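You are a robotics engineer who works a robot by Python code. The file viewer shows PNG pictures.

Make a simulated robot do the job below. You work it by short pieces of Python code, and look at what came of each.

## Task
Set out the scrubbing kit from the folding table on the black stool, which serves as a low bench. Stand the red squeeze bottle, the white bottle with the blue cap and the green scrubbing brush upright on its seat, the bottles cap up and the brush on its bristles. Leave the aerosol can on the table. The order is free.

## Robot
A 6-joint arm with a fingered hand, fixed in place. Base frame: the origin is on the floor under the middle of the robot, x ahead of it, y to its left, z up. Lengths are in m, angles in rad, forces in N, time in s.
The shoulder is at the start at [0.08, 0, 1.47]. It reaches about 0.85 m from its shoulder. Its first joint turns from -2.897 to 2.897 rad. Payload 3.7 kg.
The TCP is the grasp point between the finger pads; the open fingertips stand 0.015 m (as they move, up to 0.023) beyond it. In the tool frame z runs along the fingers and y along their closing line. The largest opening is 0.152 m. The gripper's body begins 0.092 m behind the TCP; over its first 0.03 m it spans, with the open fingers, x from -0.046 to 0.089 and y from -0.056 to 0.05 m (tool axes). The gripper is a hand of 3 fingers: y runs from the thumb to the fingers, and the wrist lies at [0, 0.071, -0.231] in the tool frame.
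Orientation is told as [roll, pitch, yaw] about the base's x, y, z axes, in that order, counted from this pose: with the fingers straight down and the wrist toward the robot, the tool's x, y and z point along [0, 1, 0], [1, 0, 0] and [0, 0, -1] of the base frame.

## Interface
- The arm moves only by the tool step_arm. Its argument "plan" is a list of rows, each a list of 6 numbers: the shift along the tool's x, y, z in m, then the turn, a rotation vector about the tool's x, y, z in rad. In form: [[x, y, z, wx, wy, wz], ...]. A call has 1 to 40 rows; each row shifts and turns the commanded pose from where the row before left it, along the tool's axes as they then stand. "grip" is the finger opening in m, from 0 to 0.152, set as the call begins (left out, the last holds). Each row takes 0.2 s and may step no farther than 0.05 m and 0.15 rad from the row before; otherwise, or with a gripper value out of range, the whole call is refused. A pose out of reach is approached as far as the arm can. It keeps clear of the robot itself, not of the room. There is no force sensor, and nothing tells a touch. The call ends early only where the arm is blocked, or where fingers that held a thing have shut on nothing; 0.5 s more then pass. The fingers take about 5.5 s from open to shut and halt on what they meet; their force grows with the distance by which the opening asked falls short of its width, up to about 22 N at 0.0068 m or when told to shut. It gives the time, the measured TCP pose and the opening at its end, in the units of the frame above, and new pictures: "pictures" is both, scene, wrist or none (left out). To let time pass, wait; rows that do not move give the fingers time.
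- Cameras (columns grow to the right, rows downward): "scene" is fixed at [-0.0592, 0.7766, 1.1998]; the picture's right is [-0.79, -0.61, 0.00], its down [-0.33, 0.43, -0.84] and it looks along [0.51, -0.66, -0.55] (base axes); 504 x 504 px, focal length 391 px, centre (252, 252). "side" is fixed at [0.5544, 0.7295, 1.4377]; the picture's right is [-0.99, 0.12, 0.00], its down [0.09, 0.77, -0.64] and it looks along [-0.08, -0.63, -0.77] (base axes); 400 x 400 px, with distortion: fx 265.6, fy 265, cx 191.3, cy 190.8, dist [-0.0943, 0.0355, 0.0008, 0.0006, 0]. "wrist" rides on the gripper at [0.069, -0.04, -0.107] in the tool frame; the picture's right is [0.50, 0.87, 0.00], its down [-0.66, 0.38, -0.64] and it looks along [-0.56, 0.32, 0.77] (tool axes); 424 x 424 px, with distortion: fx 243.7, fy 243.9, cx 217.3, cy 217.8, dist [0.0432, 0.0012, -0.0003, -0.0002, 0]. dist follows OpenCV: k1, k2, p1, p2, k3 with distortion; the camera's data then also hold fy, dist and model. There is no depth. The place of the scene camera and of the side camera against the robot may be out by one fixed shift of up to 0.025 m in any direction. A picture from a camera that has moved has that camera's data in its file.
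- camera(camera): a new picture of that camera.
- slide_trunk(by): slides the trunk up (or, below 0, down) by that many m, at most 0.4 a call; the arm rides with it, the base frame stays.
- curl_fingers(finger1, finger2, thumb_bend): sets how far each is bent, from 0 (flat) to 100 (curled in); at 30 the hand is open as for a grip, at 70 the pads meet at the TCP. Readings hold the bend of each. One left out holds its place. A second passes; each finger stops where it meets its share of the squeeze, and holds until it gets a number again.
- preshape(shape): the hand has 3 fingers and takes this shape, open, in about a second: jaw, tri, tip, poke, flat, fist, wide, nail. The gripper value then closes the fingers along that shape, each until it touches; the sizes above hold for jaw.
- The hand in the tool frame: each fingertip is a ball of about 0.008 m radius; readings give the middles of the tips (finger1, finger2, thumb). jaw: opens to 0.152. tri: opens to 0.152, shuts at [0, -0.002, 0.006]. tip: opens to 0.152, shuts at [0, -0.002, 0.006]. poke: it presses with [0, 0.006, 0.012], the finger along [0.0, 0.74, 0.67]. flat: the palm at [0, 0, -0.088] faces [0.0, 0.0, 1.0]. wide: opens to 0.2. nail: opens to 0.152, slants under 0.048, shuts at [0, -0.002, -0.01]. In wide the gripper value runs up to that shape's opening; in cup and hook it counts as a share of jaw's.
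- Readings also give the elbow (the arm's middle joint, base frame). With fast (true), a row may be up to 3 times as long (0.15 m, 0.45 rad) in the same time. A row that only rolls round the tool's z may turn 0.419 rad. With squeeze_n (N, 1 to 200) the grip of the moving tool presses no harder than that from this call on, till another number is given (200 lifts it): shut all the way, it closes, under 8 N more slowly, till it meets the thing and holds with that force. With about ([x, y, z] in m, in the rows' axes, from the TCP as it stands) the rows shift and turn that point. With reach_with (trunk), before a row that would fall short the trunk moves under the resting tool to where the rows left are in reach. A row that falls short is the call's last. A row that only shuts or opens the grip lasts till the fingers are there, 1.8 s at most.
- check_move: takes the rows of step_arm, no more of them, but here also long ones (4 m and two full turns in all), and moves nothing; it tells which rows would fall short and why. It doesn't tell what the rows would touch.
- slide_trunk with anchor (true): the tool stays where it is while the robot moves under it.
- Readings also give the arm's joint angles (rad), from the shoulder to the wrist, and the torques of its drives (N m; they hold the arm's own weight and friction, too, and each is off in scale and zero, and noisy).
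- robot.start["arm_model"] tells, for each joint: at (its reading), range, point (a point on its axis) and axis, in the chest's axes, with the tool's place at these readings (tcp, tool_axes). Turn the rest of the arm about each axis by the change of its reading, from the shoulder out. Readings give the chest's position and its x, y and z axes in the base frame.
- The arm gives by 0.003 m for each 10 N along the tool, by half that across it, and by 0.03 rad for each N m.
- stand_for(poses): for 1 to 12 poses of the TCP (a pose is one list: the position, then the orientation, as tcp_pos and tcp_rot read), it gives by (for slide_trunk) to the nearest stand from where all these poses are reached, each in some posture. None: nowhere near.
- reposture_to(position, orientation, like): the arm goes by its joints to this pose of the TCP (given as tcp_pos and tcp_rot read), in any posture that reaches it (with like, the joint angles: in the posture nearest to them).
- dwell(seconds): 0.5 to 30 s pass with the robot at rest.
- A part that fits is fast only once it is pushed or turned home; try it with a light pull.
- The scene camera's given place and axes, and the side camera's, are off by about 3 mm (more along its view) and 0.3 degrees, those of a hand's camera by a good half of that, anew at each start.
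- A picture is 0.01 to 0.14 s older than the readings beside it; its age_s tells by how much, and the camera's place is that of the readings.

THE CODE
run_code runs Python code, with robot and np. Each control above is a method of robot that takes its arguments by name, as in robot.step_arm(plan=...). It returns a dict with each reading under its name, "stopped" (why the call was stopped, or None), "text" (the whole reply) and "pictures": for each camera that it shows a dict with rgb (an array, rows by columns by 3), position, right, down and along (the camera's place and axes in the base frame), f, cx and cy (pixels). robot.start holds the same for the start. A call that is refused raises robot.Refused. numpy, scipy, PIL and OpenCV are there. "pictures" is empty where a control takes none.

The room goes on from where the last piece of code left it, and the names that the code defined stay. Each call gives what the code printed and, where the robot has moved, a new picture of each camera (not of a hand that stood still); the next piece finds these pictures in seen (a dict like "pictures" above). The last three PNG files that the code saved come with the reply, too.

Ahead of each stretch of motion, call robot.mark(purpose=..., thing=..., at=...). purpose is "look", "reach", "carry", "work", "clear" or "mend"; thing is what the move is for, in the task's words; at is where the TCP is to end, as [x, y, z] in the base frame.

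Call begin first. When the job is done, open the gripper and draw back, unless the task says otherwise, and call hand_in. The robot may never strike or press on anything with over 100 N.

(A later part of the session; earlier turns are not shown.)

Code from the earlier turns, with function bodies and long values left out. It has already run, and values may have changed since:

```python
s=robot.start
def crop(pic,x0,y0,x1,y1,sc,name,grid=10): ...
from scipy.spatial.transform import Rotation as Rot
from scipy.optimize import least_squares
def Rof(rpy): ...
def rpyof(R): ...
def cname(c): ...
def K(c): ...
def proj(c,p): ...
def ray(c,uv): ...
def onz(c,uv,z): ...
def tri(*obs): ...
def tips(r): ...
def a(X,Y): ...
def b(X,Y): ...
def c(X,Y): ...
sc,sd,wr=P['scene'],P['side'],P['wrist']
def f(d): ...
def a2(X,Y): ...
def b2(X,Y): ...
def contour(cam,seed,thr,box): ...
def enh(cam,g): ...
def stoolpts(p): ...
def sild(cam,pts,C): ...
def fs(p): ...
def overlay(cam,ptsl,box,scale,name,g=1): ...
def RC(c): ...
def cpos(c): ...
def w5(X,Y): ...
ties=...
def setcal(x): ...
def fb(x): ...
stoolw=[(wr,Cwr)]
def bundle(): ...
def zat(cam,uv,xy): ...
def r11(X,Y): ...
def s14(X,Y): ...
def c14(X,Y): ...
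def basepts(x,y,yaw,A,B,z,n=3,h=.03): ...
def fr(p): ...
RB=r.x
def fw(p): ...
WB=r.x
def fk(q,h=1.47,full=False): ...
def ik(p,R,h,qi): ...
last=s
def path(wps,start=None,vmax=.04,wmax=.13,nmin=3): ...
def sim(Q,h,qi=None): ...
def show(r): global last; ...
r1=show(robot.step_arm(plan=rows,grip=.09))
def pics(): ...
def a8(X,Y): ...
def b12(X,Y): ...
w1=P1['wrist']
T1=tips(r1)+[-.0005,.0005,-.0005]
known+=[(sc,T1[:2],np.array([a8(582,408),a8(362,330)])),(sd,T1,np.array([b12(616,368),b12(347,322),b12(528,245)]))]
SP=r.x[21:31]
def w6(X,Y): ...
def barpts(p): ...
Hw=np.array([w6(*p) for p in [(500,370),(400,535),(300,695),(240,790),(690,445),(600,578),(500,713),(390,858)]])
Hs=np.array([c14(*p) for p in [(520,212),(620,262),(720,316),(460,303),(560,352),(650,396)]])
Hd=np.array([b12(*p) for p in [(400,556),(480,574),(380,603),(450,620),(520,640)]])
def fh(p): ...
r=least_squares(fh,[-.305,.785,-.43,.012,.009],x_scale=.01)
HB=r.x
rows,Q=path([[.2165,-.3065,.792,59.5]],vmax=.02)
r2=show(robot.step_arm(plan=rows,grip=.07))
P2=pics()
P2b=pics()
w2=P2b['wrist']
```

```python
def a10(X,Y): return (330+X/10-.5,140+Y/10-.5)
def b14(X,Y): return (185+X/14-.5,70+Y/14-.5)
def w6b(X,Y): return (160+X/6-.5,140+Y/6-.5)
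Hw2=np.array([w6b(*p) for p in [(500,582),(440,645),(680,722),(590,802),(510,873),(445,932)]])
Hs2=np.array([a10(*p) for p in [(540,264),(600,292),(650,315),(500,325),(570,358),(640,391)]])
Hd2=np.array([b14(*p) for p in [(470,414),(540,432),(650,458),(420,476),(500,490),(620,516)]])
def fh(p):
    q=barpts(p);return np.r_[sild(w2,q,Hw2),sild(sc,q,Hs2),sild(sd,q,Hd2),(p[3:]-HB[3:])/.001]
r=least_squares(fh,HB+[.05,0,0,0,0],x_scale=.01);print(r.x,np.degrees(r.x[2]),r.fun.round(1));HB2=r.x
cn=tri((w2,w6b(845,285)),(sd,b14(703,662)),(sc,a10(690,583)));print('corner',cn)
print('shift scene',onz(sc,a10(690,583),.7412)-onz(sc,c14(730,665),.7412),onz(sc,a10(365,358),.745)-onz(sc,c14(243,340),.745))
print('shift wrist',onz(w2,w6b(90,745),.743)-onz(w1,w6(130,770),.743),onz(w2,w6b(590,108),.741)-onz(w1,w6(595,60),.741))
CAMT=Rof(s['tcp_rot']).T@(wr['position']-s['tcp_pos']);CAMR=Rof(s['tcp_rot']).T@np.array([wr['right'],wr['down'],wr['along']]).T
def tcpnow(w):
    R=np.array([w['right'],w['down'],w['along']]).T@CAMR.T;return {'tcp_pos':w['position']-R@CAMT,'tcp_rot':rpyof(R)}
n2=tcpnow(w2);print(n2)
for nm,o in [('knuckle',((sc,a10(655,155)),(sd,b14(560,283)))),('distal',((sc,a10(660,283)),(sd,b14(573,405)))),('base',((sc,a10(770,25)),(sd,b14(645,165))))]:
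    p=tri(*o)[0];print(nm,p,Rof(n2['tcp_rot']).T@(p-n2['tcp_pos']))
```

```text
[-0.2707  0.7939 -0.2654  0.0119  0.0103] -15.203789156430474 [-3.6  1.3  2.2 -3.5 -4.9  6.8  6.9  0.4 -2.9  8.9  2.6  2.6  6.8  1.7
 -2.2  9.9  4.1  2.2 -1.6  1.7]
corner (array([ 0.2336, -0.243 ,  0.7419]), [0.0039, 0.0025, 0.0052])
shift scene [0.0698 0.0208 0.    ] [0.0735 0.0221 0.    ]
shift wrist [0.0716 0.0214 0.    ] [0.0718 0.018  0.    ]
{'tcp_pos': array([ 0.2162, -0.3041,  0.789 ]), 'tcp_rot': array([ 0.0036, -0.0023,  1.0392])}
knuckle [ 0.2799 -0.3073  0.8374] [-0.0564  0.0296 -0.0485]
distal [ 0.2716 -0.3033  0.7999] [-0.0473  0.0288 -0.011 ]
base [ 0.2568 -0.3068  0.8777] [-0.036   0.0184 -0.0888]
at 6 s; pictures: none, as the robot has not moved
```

```python
WH=np.array([.3917,-.2757]);RED=np.array([.6614,-.1898])
rows,Q=path([[.214,-.308,.83,59.5],[.245,-.302,.925,78],[.315,-.288,.97,96],[*WH,.96,110]],start=n2)
sim(Q,1.38);ck=robot.check_move(plan=rows)['text'];print(ck)
if ck.startswith('every row'):
    robot.mark(purpose='reach',thing='white bottle with the blue cap',at=[*WH,.918])
    r3=show(robot.step_arm(plan=rows))
    P3=pics();w3=P3['wrist'];n3=tcpnow(w3);print(n3)
    def ring(xy,r,z,n=40):
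        t=np.linspace(0,2*np.pi,n,endpoint=False);return np.c_[xy[0]+r*np.cos(t),xy[1]+r*np.sin(t),np.full(n,z)]
    overlay(w3,np.vstack([ring(WH,.019,.9257),ring(WH,.019,.901)]),(130,70,310,250),6,'c.png')
```

```text
[ 0.216 -0.304  0.789] 60 [ 0.96 -0.    0.    1.63 -0.64 -1.35 -1.95] 0.0 [ 0.1  -0.03  1.04]
[ 0.215 -0.305  0.796] 60 [ 0.96 -0.    0.    1.66 -0.64 -1.37 -1.97] 0.0 [ 0.1  -0.03  1.04]
[ 0.214 -0.308  0.818] 60 [ 0.97  0.    0.    1.74 -0.63 -1.43 -2.02] 0.0 [ 0.1  -0.03  1.04]
[ 0.217 -0.307  0.856] 62 [ 0.97  0.01  0.    1.87 -0.61 -1.53 -2.13] 0.0 [ 0.1  -0.03  1.04]
[ 0.228 -0.305  0.894] 69 [ 0.94  0.03  0.    2.   -0.57 -1.59 -2.29] 0.0 [ 0.11 -0.04  1.04]
[ 0.244 -0.302  0.924] 78 [ 0.92  0.06  0.    2.09 -0.51 -1.64 -2.44] 0.0 [ 0.11 -0.04  1.04]
[ 0.265 -0.298  0.947] 85 [ 0.87  0.1   0.    2.13 -0.48 -1.69 -2.54] 0.0 [ 0.13 -0.05  1.04]
[ 0.294 -0.292  0.966] 91 [ 0.81  0.16  0.    2.14 -0.45 -1.73 -2.61] 0.0 [ 0.14 -0.06  1.05]
[ 0.325 -0.286  0.97 ] 98 [ 0.74  0.2   0.    2.11 -0.42 -1.71 -2.65] 0.0 [ 0.15 -0.07  1.05]
[ 0.361 -0.28   0.968] 105 [ 0.68  0.24  0.    2.03 -0.39 -1.67 -2.67] 0.0 [ 0.17 -0.07  1.06]
[ 0.384 -0.277  0.963] 109 [ 0.64  0.26  0.    1.97 -0.37 -1.62 -2.68] 0.0 [ 0.18 -0.07  1.06]
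[ 0.392 -0.276  0.96 ] 110 [ 0.63  0.27  0.    1.95 -0.37 -1.61 -2.68] 0.0 [ 0.18 -0.07  1.06]
every row is in reach
fingertips at the last pose, as now bent (base frame): [[0.351, -0.27, 0.955], [0.419, -0.246, 0.955], [0.406, -0.317, 0.955]]
{'stopped': None, 't': 8.7, 'tcp_pos': [0.3935, -0.2772, 0.9607], 'tcp_rot': [0.001, 0.0, 1.917], 'grip_width': 0.069, 'bend': [52.0, 52.0, 52.0], 'fingertips': [[0.0372, 0.0215, 0.0059], [-0.0368, 0.0208, 0.0063], [-0.0003, -0.0429, 0.007]], 'joint angles': [0.628, 0.281, 0.0, 1.943, -0.368, -1.613, -2.681], 'joint torques': [0.11, 9.35, 0.44, 4.44, -0.14, 0.69, -0.1], 'chest position': [-0.0009, -0.0007, 1.3796]}
{'tcp_pos': array([ 0.3907, -0.2768,  0.9612]), 'tcp_rot': array([ 0.0018, -0.0014,  1.9172])}
at 9 s; pictures: scene, wrist, side, c.png
```

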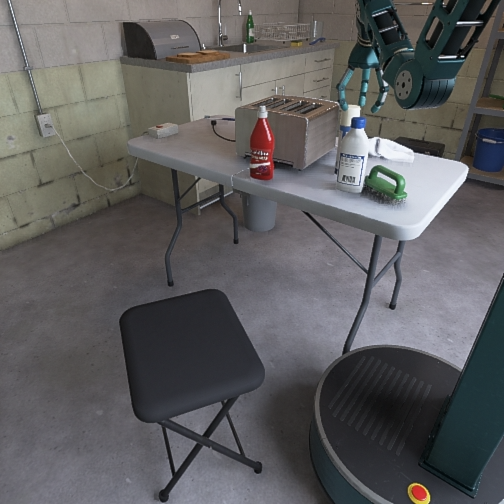

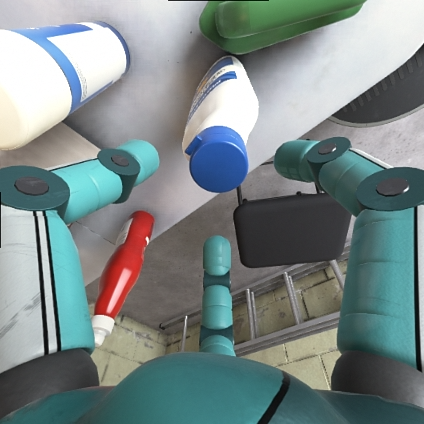

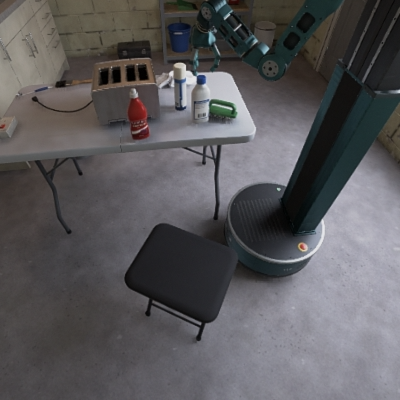

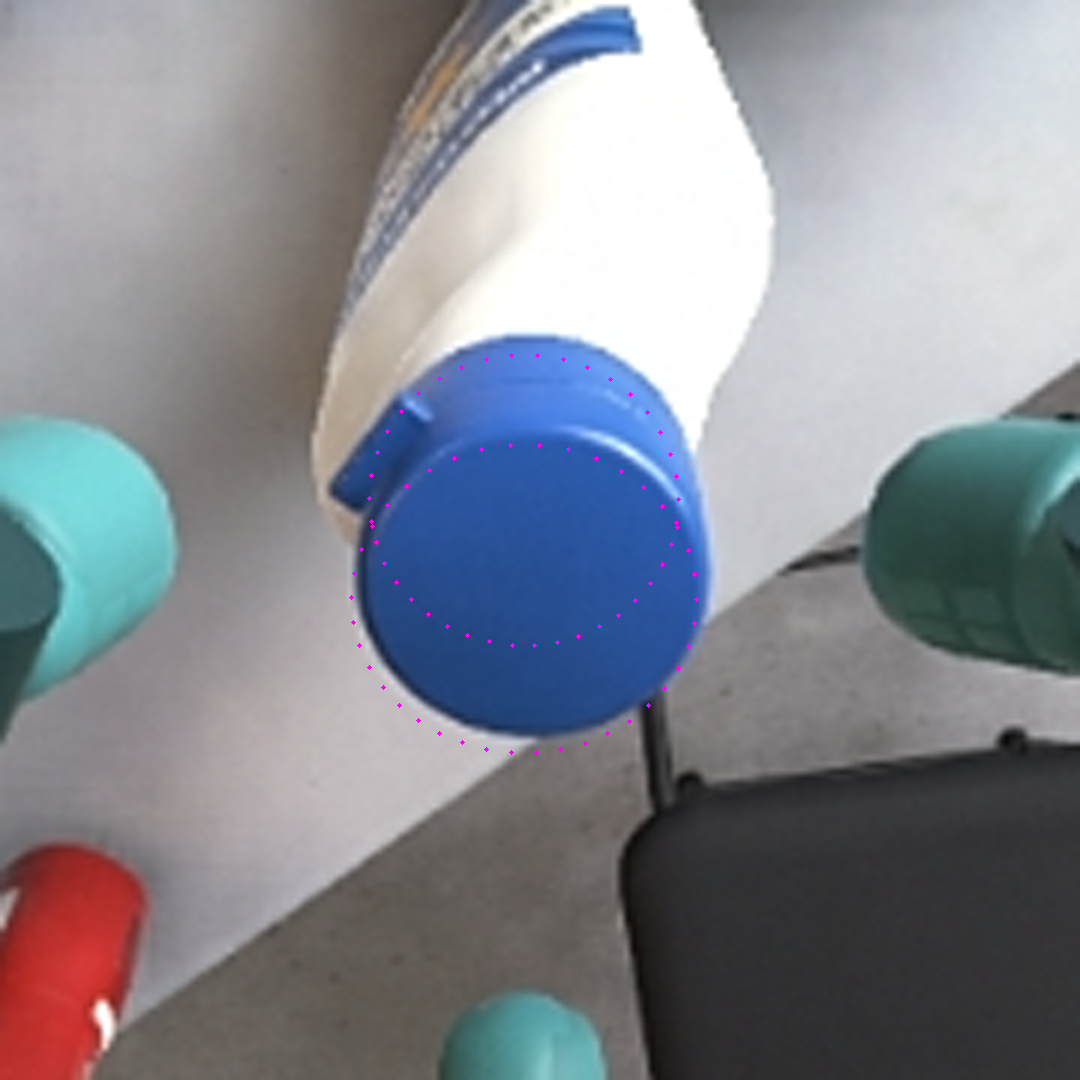

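```python
def w6c(X,Y): return (130+X/6-.5,70+Y/6-.5)
Cw=np.array([w6c(*p) for p in [(530,335),(620,357),(685,440),(712,570),(690,655),(620,717),(535,737),(440,712),(378,650),(356,570),(460,350)]])
Cs=np.array([(325+X/11-.5,110+Y/11-.5) for X,Y in [(291,100),(287,150),(285,183),(320,199),(380,206),(436,195),(446,150),(451,105),(420,79),(370,75),(320,78)]])
Cd=np.array([b14(*p) for p in [(166,110),(166,165),(190,197),(230,205),(275,190),(293,150),(292,100),(265,72),(225,68),(185,76)]])
def fc(p):
    q=np.vstack([ring(p[:2],p[2]-.0015,p[3]),ring(p[:2],p[2],p[3]-.0015),ring(p[:2],p[2],p[4])]);return np.r_[sild(w3,q,Cw),sild(sc,q,Cs),sild(sd,q,Cd)]
r=least_squares(fc,[*WH,.019,.925,.90],x_scale=.01);print(r.x,r.fun.round(1));CAPW=r.x
for z in (.91,.916):
    for p in [(405,397),(330,492),(435,420),(362,515)]:
        d=onz(w3,w6c(*p),z)[:2]-CAPW[:2];print(z,np.linalg.norm(d).round(4),np.degrees(np.arctan2(d[1],d[0])).round())
overlay(w3,stoolpts(SP)[::2],(220,175,365,285),7,'a.png',1.6)
crop(w3,80,200,170,360,6,'b.png',10)
```

```text
[ 0.39   -0.2761  0.0199  0.9244  0.9014] [ 0.2  0.4 -0.3 -0.1  0.2  0.1  0.2 -0.1 -0.4 -0.3  0.4  0.7  0.4  0.2
 -0.3 -0.3 -0.7 -0.7 -0.7  0.3  0.2  0.3 -0.1 -0.2  0.1  0.2 -0.4 -0.5
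 -0.7 -0.1 -0.1 -0. ]
0.91 0.0216 -89.0
0.91 0.024 -53.0
0.91 0.0176 -92.0
0.91 0.0201 -47.0
0.916 0.0232 -94.0
0.916 0.024 -60.0
0.916 0.0194 -97.0
0.916 0.02 -56.0
at 9 s; pictures: a.png, b.png
```

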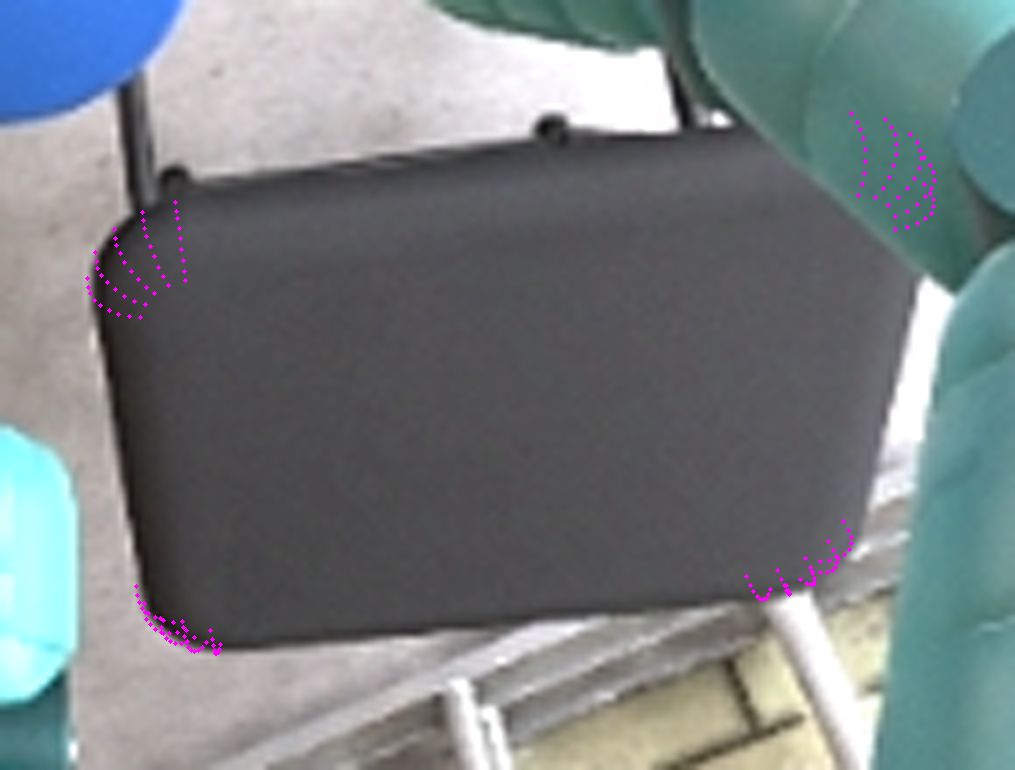

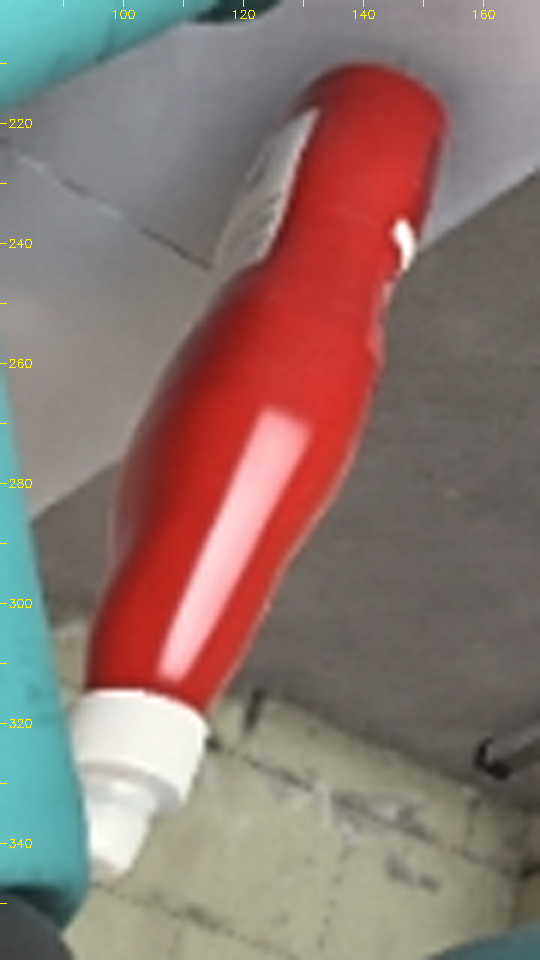

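```python
rows,Q=path([[*CAPW[:2],.913,110]],start=n3,vmax=.018)
show(robot.step_arm(plan=rows))
w=robot.camera(camera='wrist')['pictures']['wrist'];print(tcpnow(w))
im=w['rgb'].astype(int);m=(im[...,2]>im[...,0]+60)&(im[...,2]>im[...,1]+40);m[:150]=0;m[:,:160]=0
cen=np.array(np.nonzero(m)).mean(1)[::-1];exp=proj(w,[*CAPW[:2],.914]);print(cen,exp)
if np.linalg.norm(cen-exp)<10:
    r4=show(robot.step_arm(plan=[[0]*6],grip=0))
P4=pics();w4=P4['wrist'];n4=tcpnow(w4);print(n4)
overlay(P4['scene'],tips(last),(310,70,410,200),8,'a.png')
crop(w4,100,100,340,340,4,'c.png',10)
```

```text
{'stopped': None, 't': 9.8, 'tcp_pos': [0.3913, -0.2773, 0.9135], 'tcp_rot': [0.001, -0.001, 1.917], 'grip_width': 0.069, 'bend': [52.0, 52.0, 52.0], 'fingertips': [[0.0372, 0.0215, 0.0059], [-0.0368, 0.0208, 0.0063], [-0.0003, -0.0429, 0.007]], 'joint angles': [0.634, 0.22, 0.0, 1.829, -0.368, -1.45, -2.621], 'joint torques': [-0.4, 8.87, 0.44, 4.61, -0.3, 0.75, -0.03], 'chest position': [-0.0009, -0.0008, 1.3796]}
{'tcp_pos': array([ 0.3883, -0.2776,  0.9115]), 'tcp_rot': array([ 0.0022, -0.001 ,  1.9169])}
[217.8344 203.227 ] [216.4899 207.2142]
{'stopped': None, 't': 11.9, 'tcp_pos': [0.3915, -0.2774, 0.9132], 'tcp_rot': [-0.001, -0.002, 1.917], 'grip_width': 0.0318, 'bend': [61.0, 60.0, 62.0], 'fingertips': [[0.0228, 0.0128, 0.0061], [-0.0231, 0.013, 0.0064], [-0.0005, -0.0231, 0.0062]], 'joint angles': [0.635, 0.218, 0.0, 1.829, -0.367, -1.449, -2.62], 'joint torques': [-0.12, 9.47, 0.4, 4.34, -0.23, 0.58, -0.04], 'chest position': [-0.001, -0.0008, 1.3796]}
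{'tcp_pos': array([ 0.3885, -0.2777,  0.9112]), 'tcp_rot': array([ 0.0008, -0.0003,  1.9173])}
at 12 s; pictures: scene, wrist, side, a.png, c.png
```

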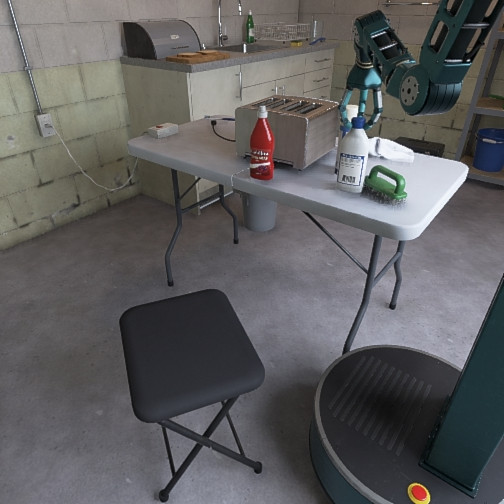

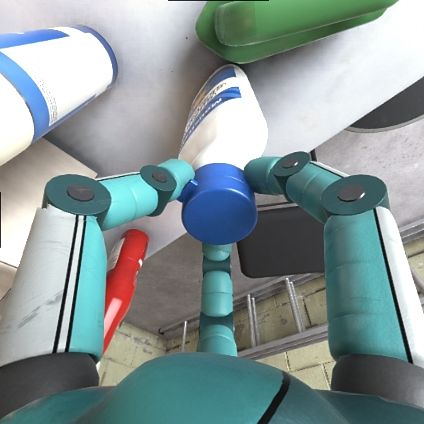

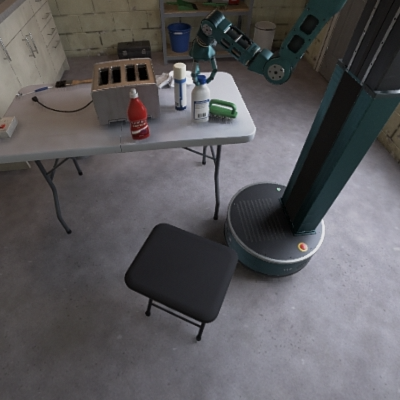

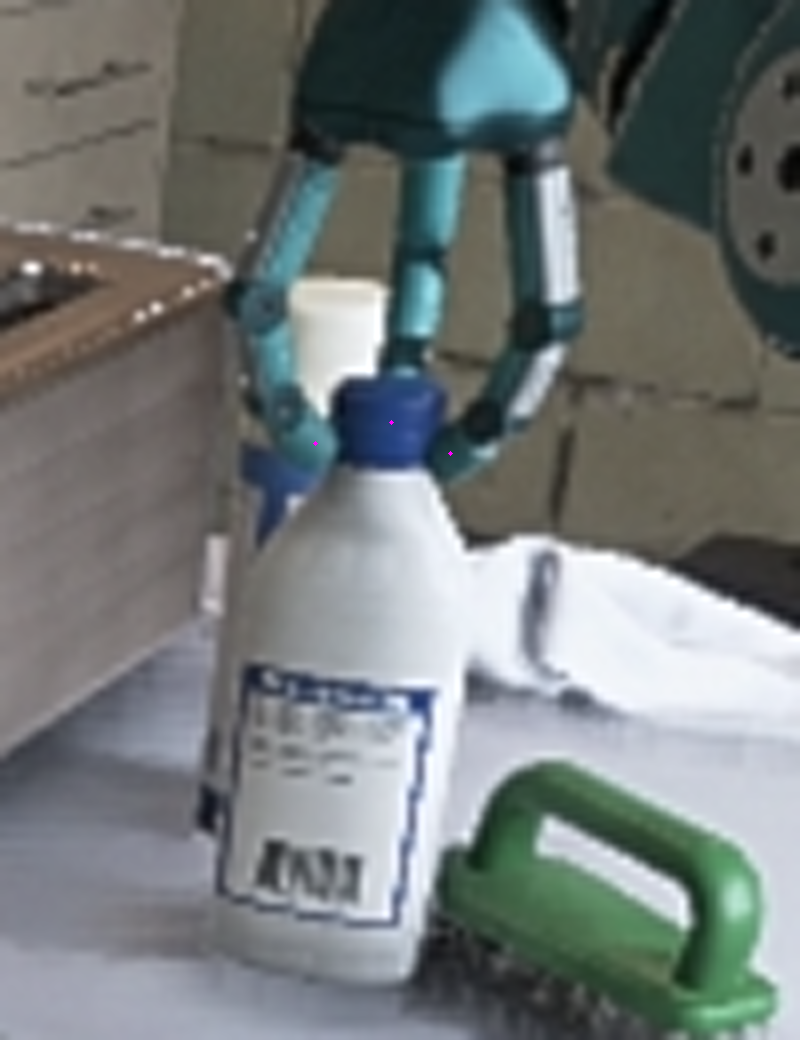

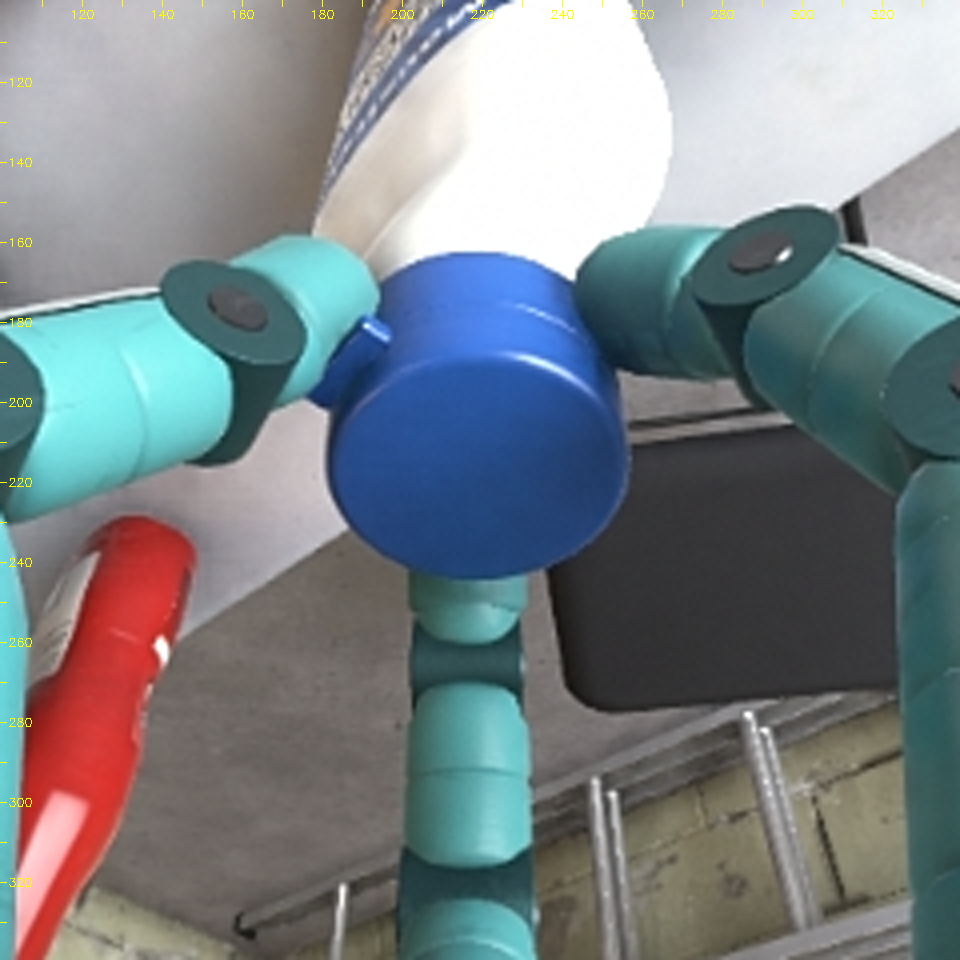

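```python
def w7(X,Y): return (220+X/7-.5,175+Y/7-.5)
stoolw.append((w3,np.array([w7(*p) for p in [(91,285),(108,400),(128,530),(150,620),(220,652),(400,636),(600,617),(760,602),(830,575),(865,510),(892,395),(917,295),(105,235)]])))
r=bundle();SP=r.x[21:31]
SC=SP[:2];U=np.array([np.cos(SP[2]),np.sin(SP[2])]);V=np.array([-U[1],U[0]])
PW=SC+.10*U-.012*V;PR=SC-.012*V;PB=SC-.10*U-.012*V;print(PW,PR,PB)
robot.mark(purpose='carry',thing='white bottle with the blue cap',at=[*PW,.652])
rows,Q=path([[last['tcp_pos'][0]+.003,last['tcp_pos'][1]+.002,.963,110]],vmax=.016)
r5=show(robot.step_arm(plan=rows))
P5=pics();w5p=P5['wrist']
crop(P5['scene'],310,50,410,200,7,'a.png')
crop(w5p,100,100,340,340,4,'c.png',10)
```

```text
{'scene': array([ 0.0049,  0.0091,  0.0011, -0.0035, -0.0014,  0.0029]), 'side': array([ 0.0037,  0.0127,  0.0035, -0.0035, -0.0039,  0.0043]), 'wrist': array([ 0.0017,  0.0008, -0.0018, -0.0001, -0.0003, -0.0007])} 
stool [ 0.5351  0.3033 -0.5386  0.1947  0.1589  0.0472  0.4517  0.0242  0.0296
  0.022 ] [0.0012 0.0016 0.0042 0.001  0.0008 0.0024 0.0036 0.0077 0.0039 0.0053] 
 [[ 0.4856  0.4957  0.0112]
 [ 0.2788 -0.1899  0.0117]
 [ 1.213  -0.1919  0.0127]
 [ 0.6611 -0.1896  0.9351]
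 [ 0.3916 -0.2755  0.9257]
 [ 0.4689 -0.3873  0.9274]
 [ 0.3871 -0.2547  0.7538]
 [ 0.6471 -0.1776  0.7466]
 [ 0.3213  0.2668  0.0121]] 0.4399621649001331 1.3572736475557008
[0.6148 0.2417] [0.5289 0.293 ] [0.4431 0.3443]
{'stopped': None, 't': 13.5, 'tcp_pos': [0.3961, -0.2755, 0.9631], 'tcp_rot': [-0.001, 0.0, 1.927], 'grip_width': 0.0315, 'bend': [61.0, 60.0, 62.0], 'fingertips': [[0.0228, 0.0128, 0.0061], [-0.0231, 0.013, 0.0064], [0.0001, -0.022, 0.0055]], 'joint angles': [0.623, 0.279, 0.0, 1.948, -0.367, -1.614, -2.683], 'joint torques': [-0.29, 11.38, 0.44, 4.99, -0.31, 0.86, -0.06], 'chest position': [-0.0006, -0.0011, 1.3796]}
at 14 s; pictures: scene, wrist, side, a.png, c.png
```

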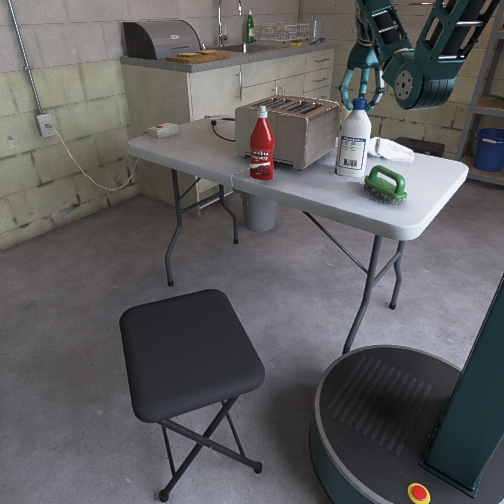

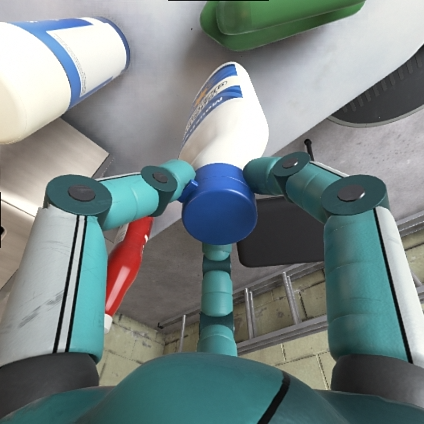

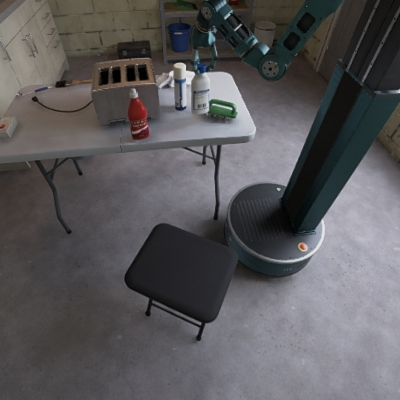

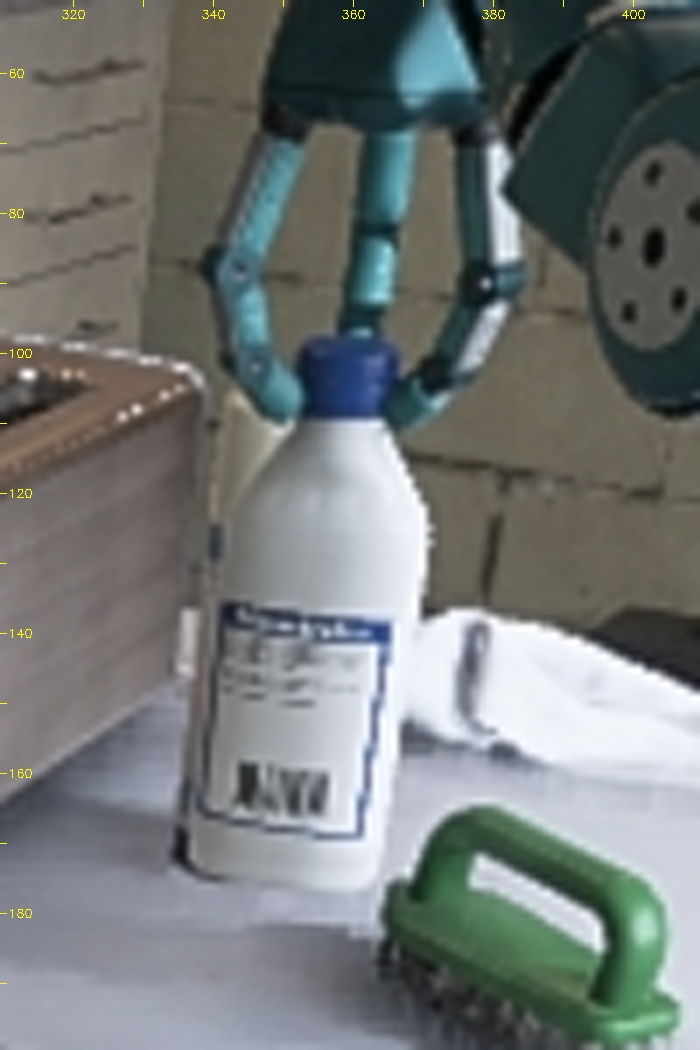

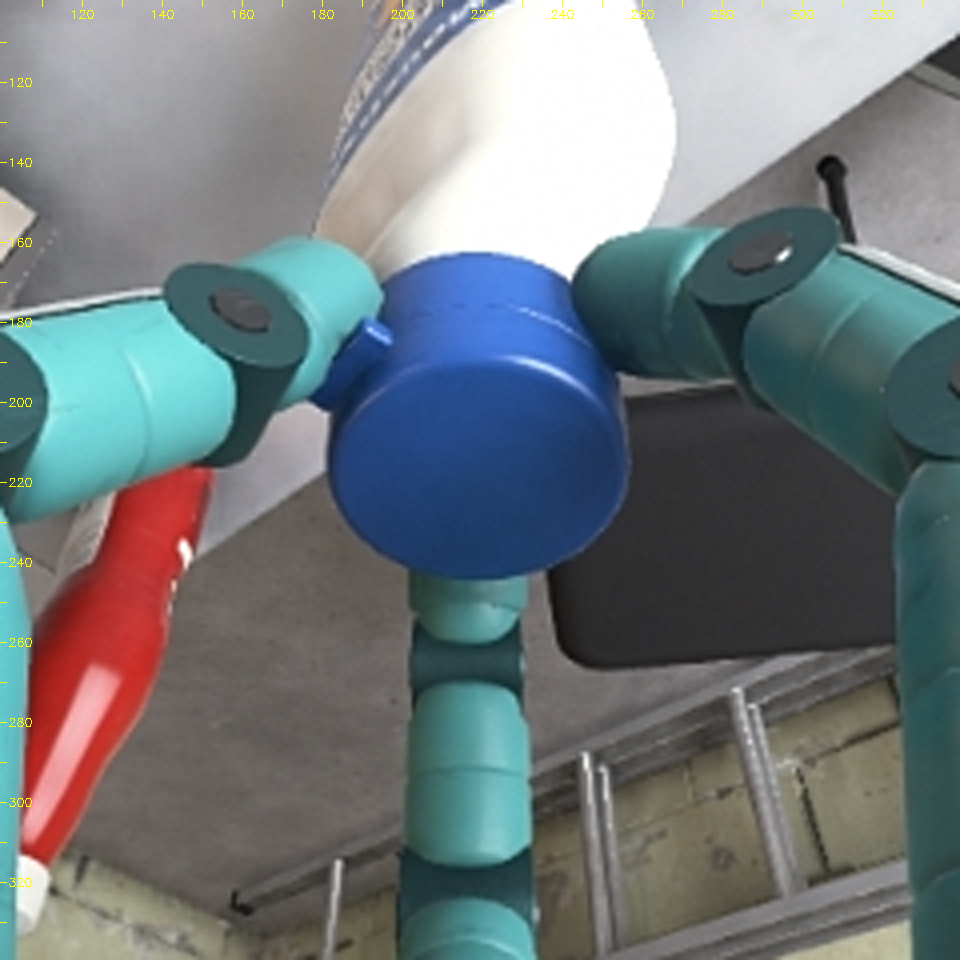

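```python
rows,Q=path([[*PW,.96,158]],vmax=.038)
ck=robot.check_move(plan=rows)['text'];print(len(rows),ck)
if ck.startswith('every row'):
    show(robot.step_arm(plan=rows))
    P6a=pics()
    overlay(P6a['scene'],stoolpts(SP)[::2],(60,60,330,440),3,'a.png',1.3)
    d=np.abs(P6a['scene']['rgb'][285:504,100:290].astype(float)-sc['rgb'][285:504,100:290]).mean(2);print('changed px',(d>25).sum())
    if (d>25).sum()<200 and last['stopped'] is None and last['grip_width']>.025:
        r6=show(robot.slide_trunk(by=.674-last['tcp_pos'][2]))
        P6=pics()
        crop(enh(P6['scene'],1.5),110,190,270,390,5,'a.png')
        crop(enh(P6['side'],1.8),115,170,245,330,6,'b.png')
        crop(P6['wrist'],0,0,424,424,2.5,'c.png',20)
```

```text
16 every row is in reach
fingertips at the last pose, as now bent (base frame): [[0.595, 0.226, 0.952], [0.612, 0.268, 0.952], [0.635, 0.233, 0.952]]
{'stopped': None, 't': 17.3, 'tcp_pos': [0.6144, 0.2409, 0.957], 'tcp_rot': [0.005, 0.004, 2.753], 'grip_width': 0.0321, 'bend': [62.0, 60.0, 62.0], 'fingertips': [[0.0223, 0.012, 0.0045], [-0.0231, 0.013, 0.0064], [0.0001, -0.022, 0.0055]], 'joint angles': [-0.52, 0.829, 0.0, 0.925, -0.555, -1.319, -2.215], 'joint torques': [0.02, 19.55, 0.32, 5.65, -0.48, 0.55, -0.1], 'chest position': [0.0016, 0.0003, 1.3798]}
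changed px 0
{'stopped': None, 't': 21.4, 'tcp_pos': [0.6142, 0.2394, 0.6754], 'tcp_rot': [0.003, 0.004, 2.753], 'grip_width': 0.0324, 'bend': [61.0, 60.0, 62.0], 'fingertips': [[0.0221, 0.0123, 0.005], [-0.0231, 0.013, 0.0064], [0.0001, -0.022, 0.0055]], 'joint angles': [-0.52, 0.829, 0.0, 0.923, -0.555, -1.318, -2.215], 'joint torques': [-0.11, 18.91, 0.35, 5.24, -0.59, 0.69, -0.01], 'chest position': [-0.0007, 0.0003, 1.0978]}
at 21 s; pictures: scene, wrist, side, a.png, b.png, c.png
```

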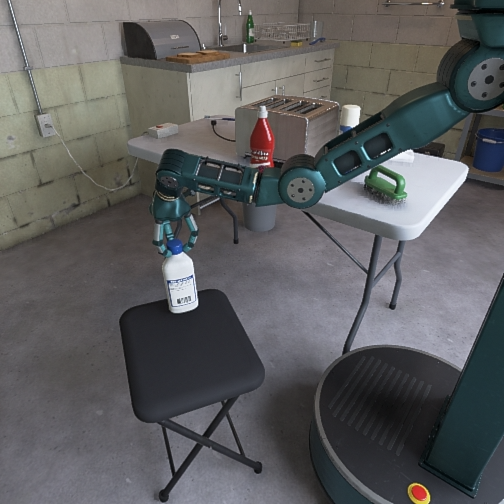

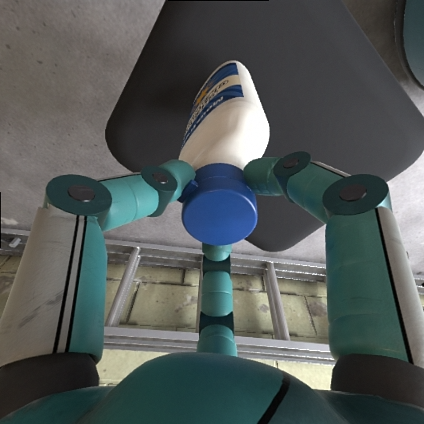

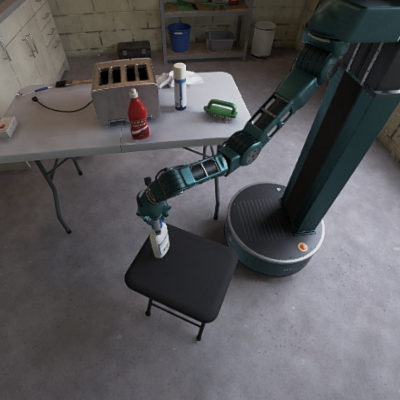

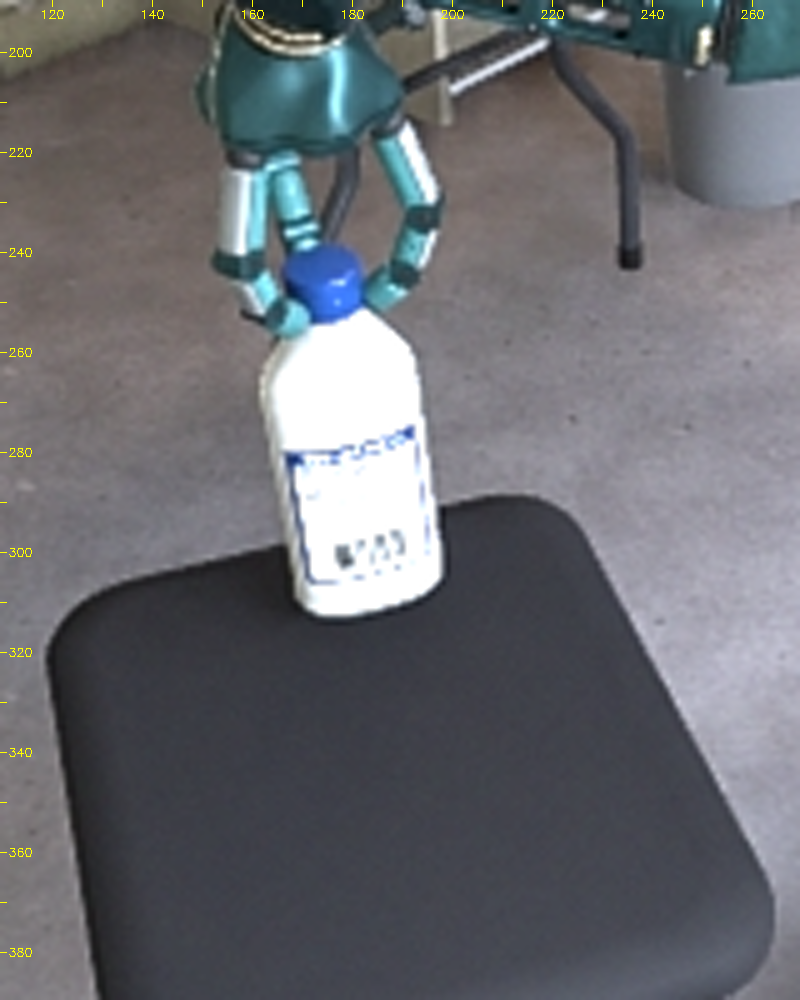

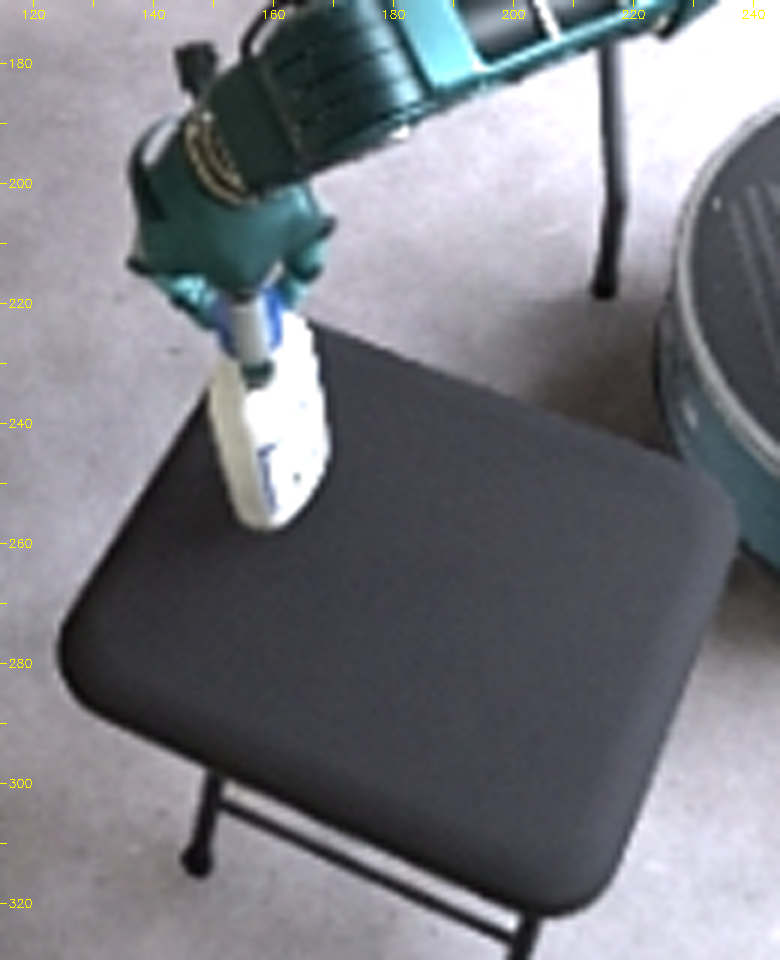

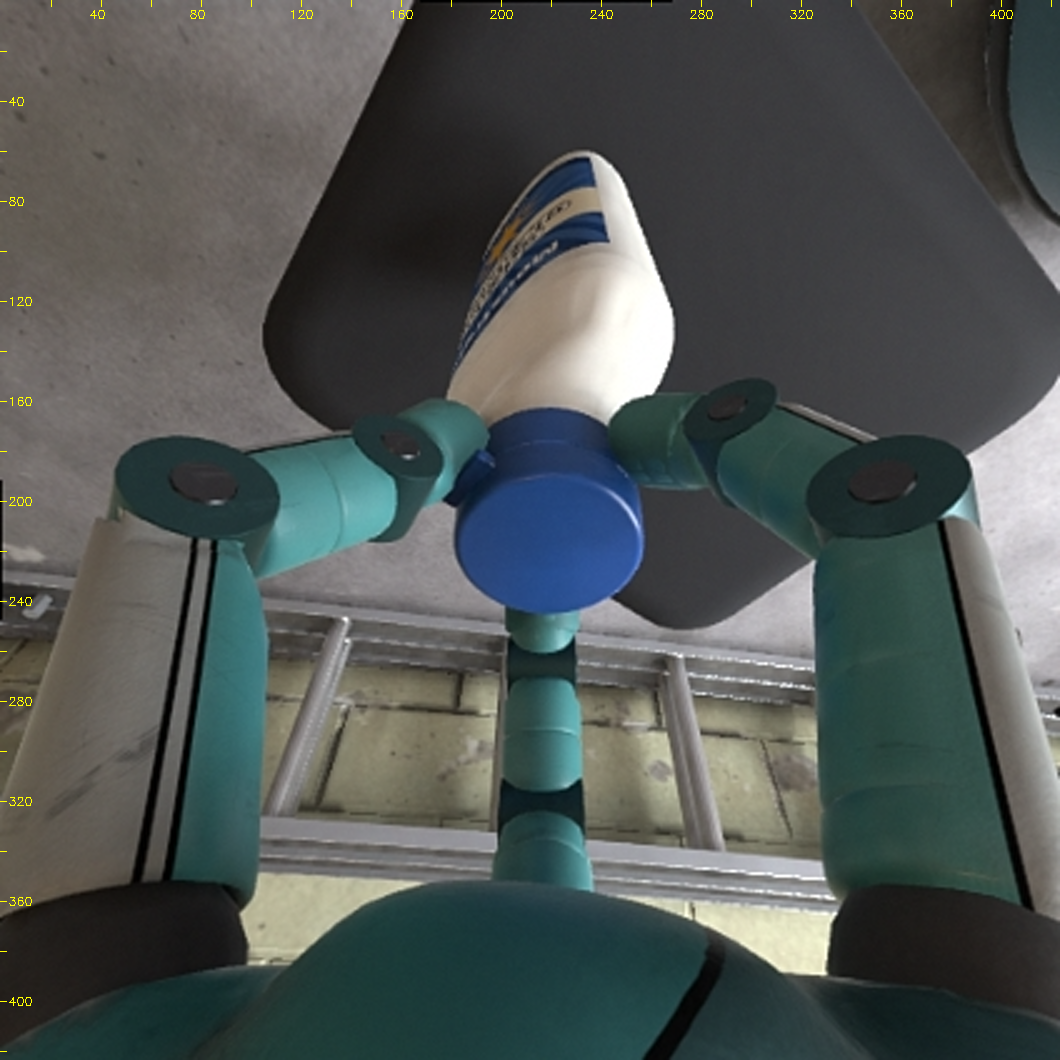

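```python
w6p=P6['wrist'];print(tcpnow(w6p))
C6=np.array([c(*p) for p in [(408,5),(360,110),(310,218),(272,298),(262,338),(280,385),(330,428),(862,5),(950,135),(1050,280),(1050,385),(985,440),(790,575),(730,612),(680,630),(630,608)]])
print(sild(w6p,stoolpts(SP),C6).round(1))
stoolw.append((w6p,C6))
def a5(X,Y): return (110+X/5-.5,190+Y/5-.5)
T6=tips(r6);print(proj(sc,T6),a5(378,296),a5(292,318))
known.append((sc,T6[:2],np.array([a5(378,296),a5(292,318)])))
r=bundle();SP=r.x[21:31];print(sild(w6p,stoolpts(SP),C6).round(1))
WH=CAPW[:2]
r=least_squares(fw,WB,x_scale=.01);print('white base on table',r.x,np.std(r.fun));WB=r.x
r=least_squares(fr,RB,x_scale=.01);print('red base on table',r.x,np.std(r.fun));RB=r.x
B6s=np.array([a5(*p) for p in [(293,585),(302,610),(335,619),(385,612),(425,597),(443,575),(443,550)]])
B6d=np.array([(115+X/6-.5,170+Y/6-.5) for X,Y in [(228,500),(243,523),(268,531),(295,516),(318,485),(331,450)]])
def f6(p):
    pts=basepts(p[0],p[1],p[2],WB[3],WB[4],p[3],n=3);return np.r_[sild(sc,pts,B6s),sild(sd,pts,B6d)]
r=least_squares(f6,[*PW,1.03,.475],x_scale=.01);print('base now',r.x,r.fun.round(1))
```

```text
{'tcp_pos': array([0.6118, 0.2397, 0.6759]), 'tcp_rot': array([0.0024, 0.0036, 2.7539])}
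[ 0.5  0.  -0.2 -0.   0.4 -0.1  0.8  2.1  2.   2.4 -0.   0.6  1.  -0.4
  0.7  0.2]
[[184.676  247.1755]
 [167.8415 252.6132]
 [171.7184 243.4229]] (185.1, 248.7) (167.9, 253.1)
{'scene': array([ 0.0051,  0.0082,  0.0016, -0.0033, -0.001 ,  0.0022]), 'side': array([ 0.0036,  0.012 ,  0.0034, -0.0034, -0.0038,  0.0038]), 'wrist': array([ 0.0012,  0.0007, -0.0012,  0.0004, -0.0007, -0.0013])} 
stool [ 0.5352  0.3029 -0.5371  0.1943  0.1592  0.048   0.4533  0.0259  0.0308
  0.0219] [0.0009 0.0008 0.0031 0.0008 0.0007 0.0018 0.0034 0.0075 0.0038 0.0047] 
 [[ 0.4864  0.4955  0.0117]
 [ 0.2792 -0.1903  0.0118]
 [ 1.214  -0.1927  0.0127]
 [ 0.6607 -0.1896  0.9355]
 [ 0.3914 -0.2754  0.926 ]
 [ 0.4687 -0.3872  0.9276]
 [ 0.387  -0.2556  0.7532]
 [ 0.6471 -0.1783  0.7463]
 [ 0.3221  0.2667  0.0125]] 0.5053495814785717 2.381450651190619
[ 0.2 -0.2 -0.3 -0.   0.3 -0.4  0.3  0.  -0.   0.6 -0.5  0.3  0.7 -0.7
  0.5  0. ]
white base on table [ 0.3903 -0.2758  0.193   0.04    0.0298  0.7146] 0.4299939969096443
red base on table [ 0.6609 -0.1906  0.2177  0.0391  0.0245  0.7122] 0.2177157890825352
base now [0.6138 0.2345 1.0306 0.473 ] [ 0.5  0.8 -0.2  0.1 -0.1  0.3  0.7 -0.8  0.2  0.1 -0.7 -0.3  0. ]
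at 21 s; pictures: none, as the robot has not moved
```

```python
p=last['tcp_pos'];o=last['tcp_rot']
rows,Q=path([[p[0],p[1],p[2]-.023,o[0]+.017,o[1]-.002,o[2]]],vmax=.007)
r7=show(robot.step_arm(plan=rows))
P7=pics();print(tcpnow(P7['wrist']))
crop(enh(P7['scene'],1.8),140,230,230,340,8,'a.png')
crop(np.hstack([enh(P[k],1.5)[40:260,150:290] for P,k in((P6,'wrist'),(P7,'wrist'))]),0,0,280,220,4,'c.png',0)
```

```text
{'stopped': None, 't': 23.1, 'tcp_pos': [0.6136, 0.239, 0.6544], 'tcp_rot': [0.016, -0.003, 2.753], 'grip_width': 0.0324, 'bend': [61.0, 61.0, 62.0], 'fingertips': [[0.0221, 0.0123, 0.005], [-0.0231, 0.013, 0.0064], [0.0001, -0.022, 0.0055]], 'joint angles': [-0.52, 0.848, 0.0, 0.805, -0.571, -1.246, -2.168], 'joint torques': [-0.05, 15.4, 0.47, 4.1, -0.19, 0.32, -0.06], 'chest position': [0.0011, 0.0001, 1.0976]}
{'tcp_pos': array([0.6118, 0.2383, 0.653 ]), 'tcp_rot': array([ 0.0184, -0.0033,  2.755 ])}
at 23 s; pictures: scene, wrist, side, a.png, c.png
```

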